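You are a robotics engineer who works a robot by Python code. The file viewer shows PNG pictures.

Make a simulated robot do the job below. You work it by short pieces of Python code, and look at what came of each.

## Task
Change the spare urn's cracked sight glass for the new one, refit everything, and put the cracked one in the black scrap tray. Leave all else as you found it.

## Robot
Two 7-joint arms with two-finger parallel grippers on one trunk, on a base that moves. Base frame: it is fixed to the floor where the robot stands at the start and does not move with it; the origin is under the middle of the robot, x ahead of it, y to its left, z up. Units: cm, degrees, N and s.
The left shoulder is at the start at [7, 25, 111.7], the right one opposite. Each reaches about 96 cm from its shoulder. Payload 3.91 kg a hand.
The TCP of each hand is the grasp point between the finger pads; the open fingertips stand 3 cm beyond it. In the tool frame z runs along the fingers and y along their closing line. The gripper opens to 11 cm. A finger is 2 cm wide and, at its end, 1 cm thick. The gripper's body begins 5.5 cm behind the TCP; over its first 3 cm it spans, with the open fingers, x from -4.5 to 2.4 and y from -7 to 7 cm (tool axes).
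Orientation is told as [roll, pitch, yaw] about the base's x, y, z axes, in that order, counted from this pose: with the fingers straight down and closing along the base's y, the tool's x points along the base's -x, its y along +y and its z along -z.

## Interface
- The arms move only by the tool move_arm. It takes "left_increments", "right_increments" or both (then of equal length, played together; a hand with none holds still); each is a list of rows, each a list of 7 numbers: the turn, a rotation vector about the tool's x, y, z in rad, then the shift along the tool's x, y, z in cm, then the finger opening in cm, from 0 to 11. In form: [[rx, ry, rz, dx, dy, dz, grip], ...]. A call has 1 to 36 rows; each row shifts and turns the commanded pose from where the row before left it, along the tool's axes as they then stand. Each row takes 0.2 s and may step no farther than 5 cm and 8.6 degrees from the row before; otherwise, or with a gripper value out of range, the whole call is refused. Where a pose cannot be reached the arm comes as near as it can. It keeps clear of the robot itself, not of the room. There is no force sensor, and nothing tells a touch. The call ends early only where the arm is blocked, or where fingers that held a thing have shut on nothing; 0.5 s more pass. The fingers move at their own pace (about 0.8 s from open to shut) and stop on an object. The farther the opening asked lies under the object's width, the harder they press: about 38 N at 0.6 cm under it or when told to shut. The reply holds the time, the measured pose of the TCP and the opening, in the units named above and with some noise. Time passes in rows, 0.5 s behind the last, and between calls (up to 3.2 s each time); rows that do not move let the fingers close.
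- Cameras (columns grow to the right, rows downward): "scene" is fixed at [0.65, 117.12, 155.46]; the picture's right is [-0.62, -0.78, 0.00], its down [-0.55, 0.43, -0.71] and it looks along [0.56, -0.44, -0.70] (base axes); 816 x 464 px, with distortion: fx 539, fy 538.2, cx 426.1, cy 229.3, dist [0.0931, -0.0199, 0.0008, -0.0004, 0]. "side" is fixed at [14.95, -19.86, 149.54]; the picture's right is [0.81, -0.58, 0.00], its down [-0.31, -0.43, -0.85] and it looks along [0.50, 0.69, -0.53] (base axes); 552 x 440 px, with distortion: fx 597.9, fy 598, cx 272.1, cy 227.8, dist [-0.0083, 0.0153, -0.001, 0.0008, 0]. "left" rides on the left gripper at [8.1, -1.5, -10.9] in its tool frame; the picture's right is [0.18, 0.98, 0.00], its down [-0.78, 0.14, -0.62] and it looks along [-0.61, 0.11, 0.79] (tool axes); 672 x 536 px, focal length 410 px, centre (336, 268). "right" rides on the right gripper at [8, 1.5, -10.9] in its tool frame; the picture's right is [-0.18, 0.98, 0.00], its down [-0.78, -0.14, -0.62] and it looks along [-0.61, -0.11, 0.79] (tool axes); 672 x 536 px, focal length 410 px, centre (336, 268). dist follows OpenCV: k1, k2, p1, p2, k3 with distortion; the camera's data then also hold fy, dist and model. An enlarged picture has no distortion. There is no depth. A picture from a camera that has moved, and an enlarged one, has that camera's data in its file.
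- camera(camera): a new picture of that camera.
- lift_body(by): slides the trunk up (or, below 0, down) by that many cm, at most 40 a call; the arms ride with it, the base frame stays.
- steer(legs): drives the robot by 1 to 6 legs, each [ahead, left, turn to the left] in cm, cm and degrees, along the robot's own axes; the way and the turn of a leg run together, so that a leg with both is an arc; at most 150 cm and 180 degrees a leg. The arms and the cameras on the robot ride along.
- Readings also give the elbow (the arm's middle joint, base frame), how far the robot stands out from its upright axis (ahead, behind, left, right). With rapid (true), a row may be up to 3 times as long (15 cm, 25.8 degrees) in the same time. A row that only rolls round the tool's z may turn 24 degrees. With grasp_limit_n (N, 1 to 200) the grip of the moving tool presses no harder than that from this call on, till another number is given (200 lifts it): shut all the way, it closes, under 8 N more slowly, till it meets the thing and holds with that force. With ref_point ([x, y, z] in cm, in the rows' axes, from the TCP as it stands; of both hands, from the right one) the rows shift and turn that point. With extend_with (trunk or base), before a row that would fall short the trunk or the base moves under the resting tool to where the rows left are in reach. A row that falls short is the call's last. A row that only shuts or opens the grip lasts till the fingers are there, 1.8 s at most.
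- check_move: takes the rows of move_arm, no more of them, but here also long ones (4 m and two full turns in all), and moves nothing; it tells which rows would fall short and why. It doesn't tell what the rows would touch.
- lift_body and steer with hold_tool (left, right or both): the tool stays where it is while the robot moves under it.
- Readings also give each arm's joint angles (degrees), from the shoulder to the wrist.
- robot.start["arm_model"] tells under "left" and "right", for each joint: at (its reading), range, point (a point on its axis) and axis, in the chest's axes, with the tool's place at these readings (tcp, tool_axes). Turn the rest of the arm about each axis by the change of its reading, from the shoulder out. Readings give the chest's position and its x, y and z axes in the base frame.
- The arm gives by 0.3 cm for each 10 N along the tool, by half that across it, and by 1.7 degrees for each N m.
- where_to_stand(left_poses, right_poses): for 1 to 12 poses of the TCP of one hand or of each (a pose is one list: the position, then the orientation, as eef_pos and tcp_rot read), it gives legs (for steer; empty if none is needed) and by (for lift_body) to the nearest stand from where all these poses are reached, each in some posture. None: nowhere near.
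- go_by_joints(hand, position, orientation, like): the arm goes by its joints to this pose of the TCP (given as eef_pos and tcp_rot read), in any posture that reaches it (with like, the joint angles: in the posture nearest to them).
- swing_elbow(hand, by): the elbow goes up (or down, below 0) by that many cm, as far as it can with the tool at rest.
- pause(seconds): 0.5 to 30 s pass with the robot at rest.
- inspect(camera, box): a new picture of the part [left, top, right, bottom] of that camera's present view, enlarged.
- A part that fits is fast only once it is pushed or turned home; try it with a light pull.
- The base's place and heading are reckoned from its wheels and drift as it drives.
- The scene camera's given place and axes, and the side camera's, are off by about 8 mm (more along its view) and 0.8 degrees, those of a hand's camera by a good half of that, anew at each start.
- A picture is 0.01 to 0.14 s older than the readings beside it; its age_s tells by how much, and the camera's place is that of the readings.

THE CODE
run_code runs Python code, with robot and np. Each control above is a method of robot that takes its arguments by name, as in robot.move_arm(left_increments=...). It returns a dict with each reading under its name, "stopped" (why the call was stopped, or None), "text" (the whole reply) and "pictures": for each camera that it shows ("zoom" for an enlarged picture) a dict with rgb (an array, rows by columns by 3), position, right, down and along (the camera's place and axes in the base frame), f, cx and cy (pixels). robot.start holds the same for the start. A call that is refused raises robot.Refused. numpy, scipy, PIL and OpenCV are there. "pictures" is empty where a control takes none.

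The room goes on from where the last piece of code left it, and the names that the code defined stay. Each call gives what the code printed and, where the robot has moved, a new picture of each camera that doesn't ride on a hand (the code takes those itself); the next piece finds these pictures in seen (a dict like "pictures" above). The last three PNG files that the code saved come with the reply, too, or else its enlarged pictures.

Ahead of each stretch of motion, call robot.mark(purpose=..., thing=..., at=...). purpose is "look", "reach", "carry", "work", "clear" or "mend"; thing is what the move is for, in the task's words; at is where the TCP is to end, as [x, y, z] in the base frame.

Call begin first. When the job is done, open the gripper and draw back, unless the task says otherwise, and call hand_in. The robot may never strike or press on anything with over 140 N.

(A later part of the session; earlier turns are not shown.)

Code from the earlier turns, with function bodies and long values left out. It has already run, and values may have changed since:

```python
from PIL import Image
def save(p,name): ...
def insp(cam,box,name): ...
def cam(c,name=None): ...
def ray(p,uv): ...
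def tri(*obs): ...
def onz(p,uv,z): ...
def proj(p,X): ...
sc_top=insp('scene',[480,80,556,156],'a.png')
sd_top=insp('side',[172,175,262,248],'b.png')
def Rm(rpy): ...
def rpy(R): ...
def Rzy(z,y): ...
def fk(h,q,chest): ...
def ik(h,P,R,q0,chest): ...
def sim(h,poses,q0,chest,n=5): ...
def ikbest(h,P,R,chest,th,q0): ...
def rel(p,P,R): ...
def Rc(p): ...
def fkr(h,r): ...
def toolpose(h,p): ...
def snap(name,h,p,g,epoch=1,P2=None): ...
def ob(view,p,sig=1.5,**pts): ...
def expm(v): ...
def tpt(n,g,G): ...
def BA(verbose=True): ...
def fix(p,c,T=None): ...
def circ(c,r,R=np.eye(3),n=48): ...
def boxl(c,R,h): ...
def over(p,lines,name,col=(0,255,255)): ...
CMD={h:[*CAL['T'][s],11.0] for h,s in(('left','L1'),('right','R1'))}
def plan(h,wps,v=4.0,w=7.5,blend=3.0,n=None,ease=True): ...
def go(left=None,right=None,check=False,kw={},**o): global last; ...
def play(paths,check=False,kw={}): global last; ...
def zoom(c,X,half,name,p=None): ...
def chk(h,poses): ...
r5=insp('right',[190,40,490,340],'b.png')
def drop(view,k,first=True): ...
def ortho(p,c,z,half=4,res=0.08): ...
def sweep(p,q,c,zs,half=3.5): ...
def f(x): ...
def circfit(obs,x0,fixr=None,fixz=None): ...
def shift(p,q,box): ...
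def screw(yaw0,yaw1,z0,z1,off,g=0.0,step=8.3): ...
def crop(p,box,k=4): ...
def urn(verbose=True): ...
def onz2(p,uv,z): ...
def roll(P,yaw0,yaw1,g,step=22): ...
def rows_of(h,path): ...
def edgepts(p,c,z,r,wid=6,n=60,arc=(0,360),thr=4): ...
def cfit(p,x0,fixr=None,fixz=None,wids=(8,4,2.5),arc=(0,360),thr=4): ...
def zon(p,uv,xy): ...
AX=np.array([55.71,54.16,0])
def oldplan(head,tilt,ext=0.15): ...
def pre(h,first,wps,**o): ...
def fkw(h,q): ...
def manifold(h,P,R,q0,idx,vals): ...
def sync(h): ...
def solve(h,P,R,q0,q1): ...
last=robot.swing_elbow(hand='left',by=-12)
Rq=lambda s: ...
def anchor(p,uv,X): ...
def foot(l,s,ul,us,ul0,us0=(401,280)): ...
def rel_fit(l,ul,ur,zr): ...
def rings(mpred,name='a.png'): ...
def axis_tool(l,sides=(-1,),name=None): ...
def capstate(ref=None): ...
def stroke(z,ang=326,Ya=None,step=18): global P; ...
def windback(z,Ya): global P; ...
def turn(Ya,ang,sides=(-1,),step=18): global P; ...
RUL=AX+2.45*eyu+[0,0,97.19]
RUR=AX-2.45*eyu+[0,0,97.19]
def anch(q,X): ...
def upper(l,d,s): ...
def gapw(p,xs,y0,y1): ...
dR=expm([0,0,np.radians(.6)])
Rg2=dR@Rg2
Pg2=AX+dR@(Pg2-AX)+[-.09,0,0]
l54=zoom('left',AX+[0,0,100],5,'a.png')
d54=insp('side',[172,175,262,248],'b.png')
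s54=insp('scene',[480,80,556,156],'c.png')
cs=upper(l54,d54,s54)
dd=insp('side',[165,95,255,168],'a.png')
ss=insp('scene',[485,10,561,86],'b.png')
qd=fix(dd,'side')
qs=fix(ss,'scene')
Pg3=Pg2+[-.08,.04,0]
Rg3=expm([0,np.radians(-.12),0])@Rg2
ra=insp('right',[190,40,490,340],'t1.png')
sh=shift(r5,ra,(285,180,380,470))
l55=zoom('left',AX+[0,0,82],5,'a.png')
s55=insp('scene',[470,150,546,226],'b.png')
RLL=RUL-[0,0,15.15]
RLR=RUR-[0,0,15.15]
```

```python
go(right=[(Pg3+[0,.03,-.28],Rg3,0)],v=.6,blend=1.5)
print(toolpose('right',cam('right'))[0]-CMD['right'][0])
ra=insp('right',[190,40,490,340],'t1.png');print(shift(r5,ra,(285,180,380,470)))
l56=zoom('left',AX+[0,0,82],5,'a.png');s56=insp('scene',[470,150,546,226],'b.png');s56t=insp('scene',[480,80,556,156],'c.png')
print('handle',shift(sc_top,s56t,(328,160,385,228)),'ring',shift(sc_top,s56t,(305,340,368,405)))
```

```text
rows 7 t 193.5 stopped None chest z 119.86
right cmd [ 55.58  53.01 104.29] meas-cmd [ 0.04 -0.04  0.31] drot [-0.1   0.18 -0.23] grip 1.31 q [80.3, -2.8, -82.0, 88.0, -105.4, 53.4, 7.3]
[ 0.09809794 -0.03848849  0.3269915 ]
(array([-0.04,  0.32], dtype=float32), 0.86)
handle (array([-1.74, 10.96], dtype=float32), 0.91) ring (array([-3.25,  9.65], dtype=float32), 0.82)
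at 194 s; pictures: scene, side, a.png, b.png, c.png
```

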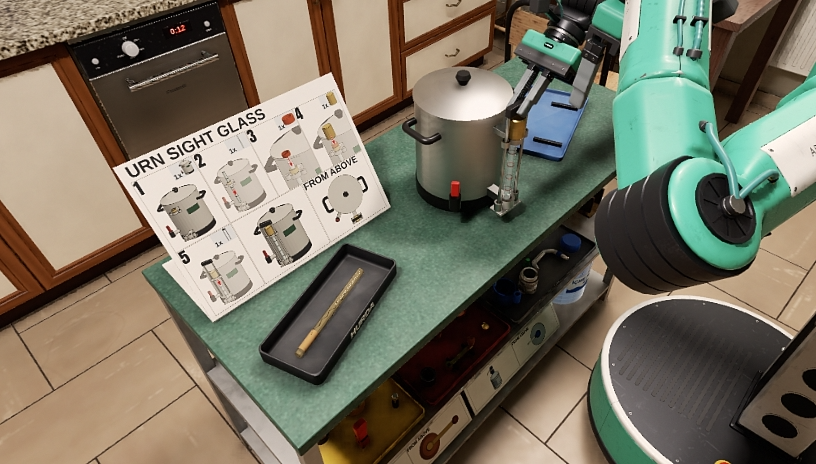

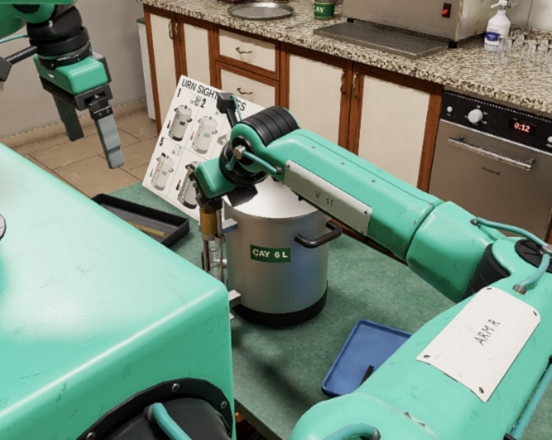

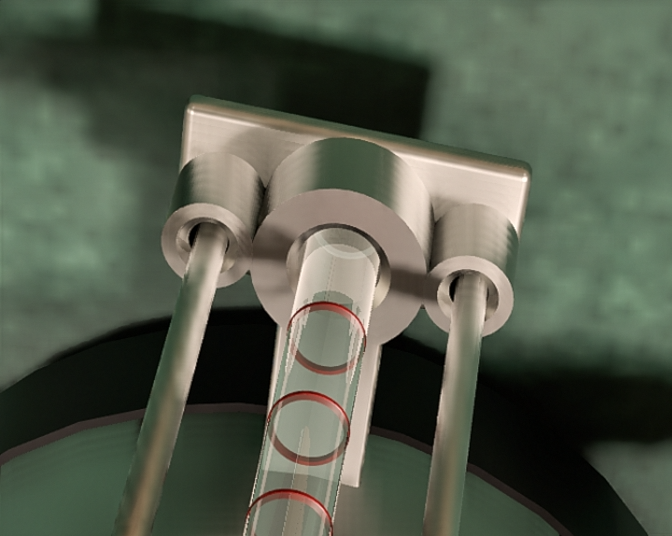

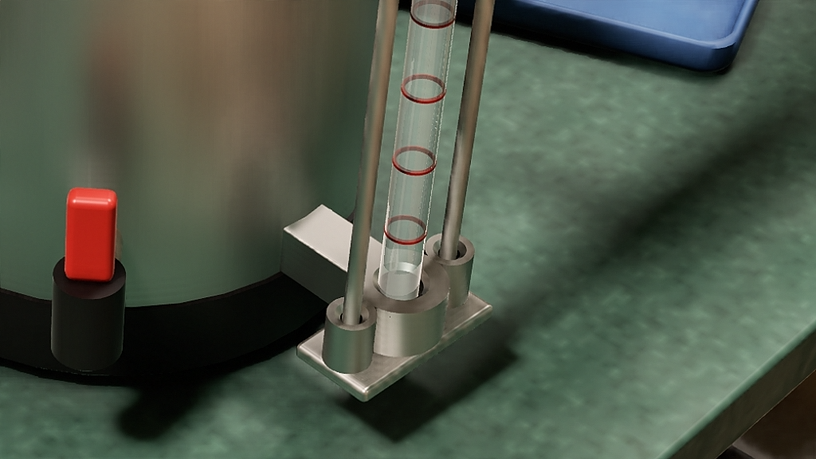

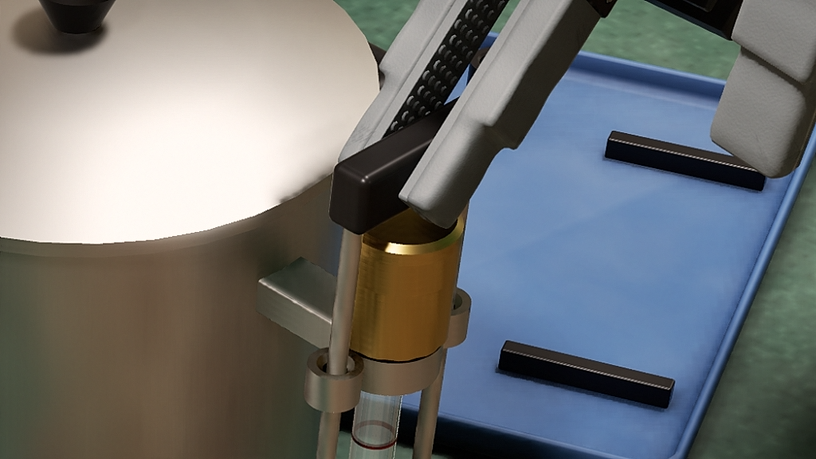

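```python
Pe=Pg3-16*Rg3[:,2]+[-2,0,2]
robot.mark(purpose='clear',thing='sight glass guard',at=Pe.round(1).tolist())
play({'right':pre('right',[(Pg3,Rg3,0),(Pg3,Rg3,3.6)],[(Pg3-5*Rg3[:,2]+[0,0,1],Rg3,5,2.2),(Pe,Rg3,11,3)],blend=2)})
sF=insp('scene',[480,80,556,156],'t1.png');dF=insp('side',[172,175,262,248],'t1.png')
print('scene handle',shift(sc_top,sF,(328,110,440,228)),'ring',shift(sc_top,sF,(305,340,368,405)),'side handle',shift(sd_top,dF,(180,80,335,215)),'ring',shift(sd_top,dF,(280,350,350,425)));urn()
insp('scene',[460,60,570,230],'a.png');insp('scene',[245,230,415,395],'b.png');zoom('left',AX+[0,0,95],11,'c.png');
```

```text
rows 11 t 196.3 stopped None chest z 119.95
right cmd [ 54.39  41.7  117.89] meas-cmd [ 0.34 -0.03 -0.03] drot [-0.2   0.11 -0.3 ] grip 10.99 q [89.5, 10.6, -71.6, 105.0, -94.9, 63.9, 12.3]
scene handle (array([-5.1 ,  9.81], dtype=float32), 0.94) ring (array([-4.92,  9.37], dtype=float32), 0.9) side handle (array([-15.99,  -2.12], dtype=float32), 0.83) ring (array([-19.7 ,  -2.94], dtype=float32), 0.67)
urn shift [-0.28   0.443  0.   ] 0.85
at 196 s; pictures: scene, side, a.png, b.png, c.png
```

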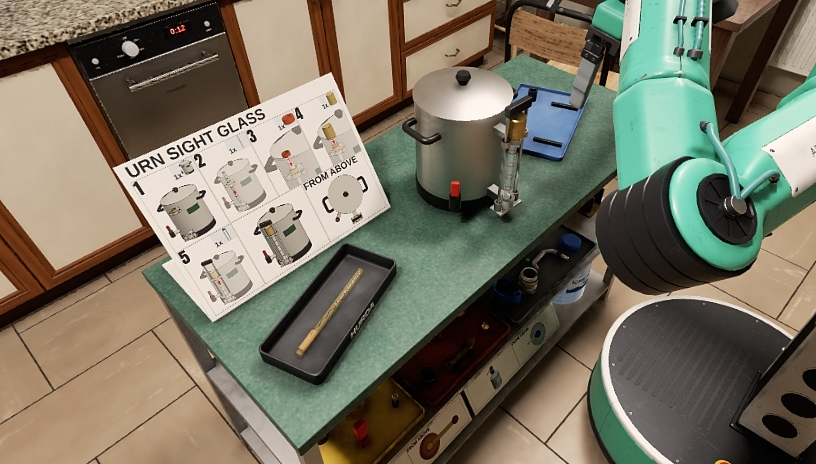

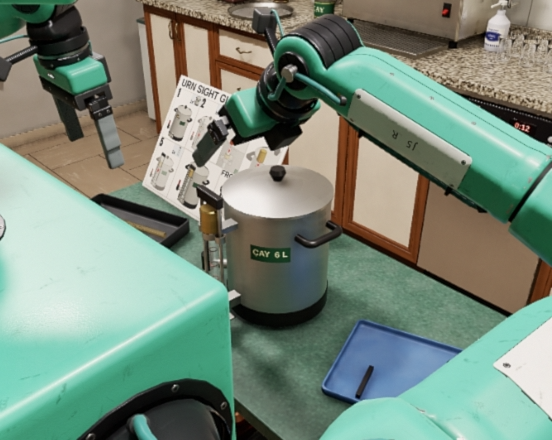

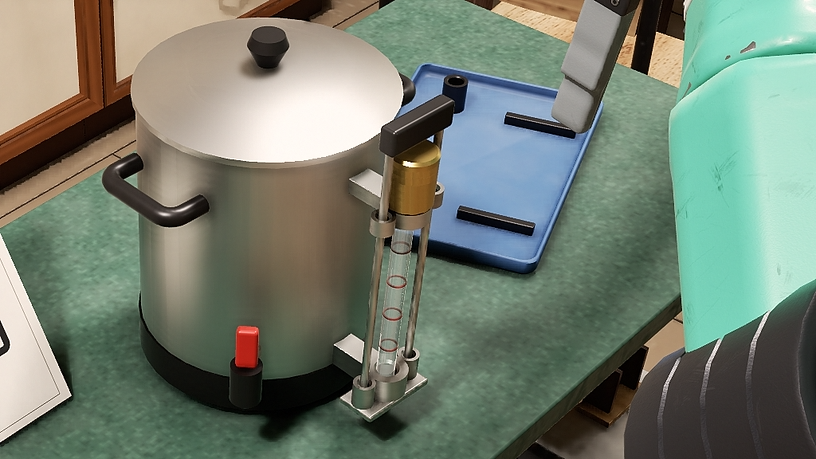

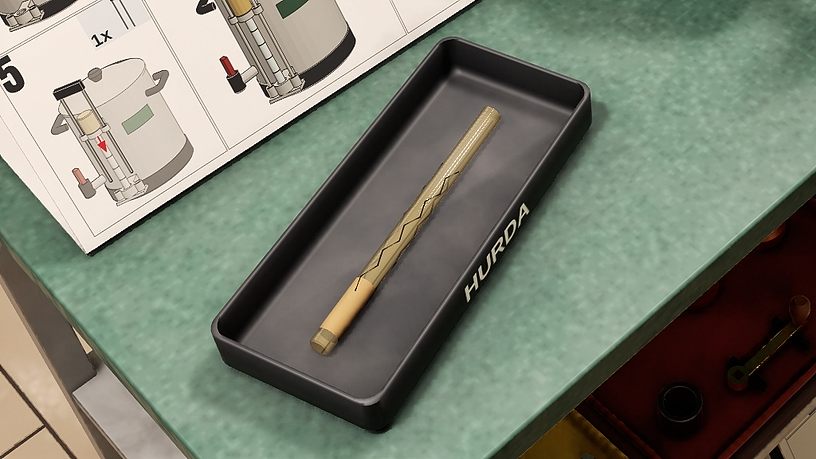

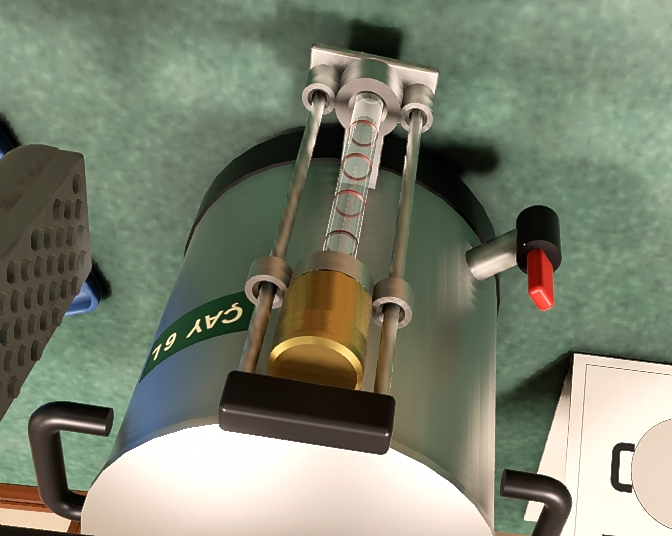

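Request:
hand_in()

```text
Handed in.
```

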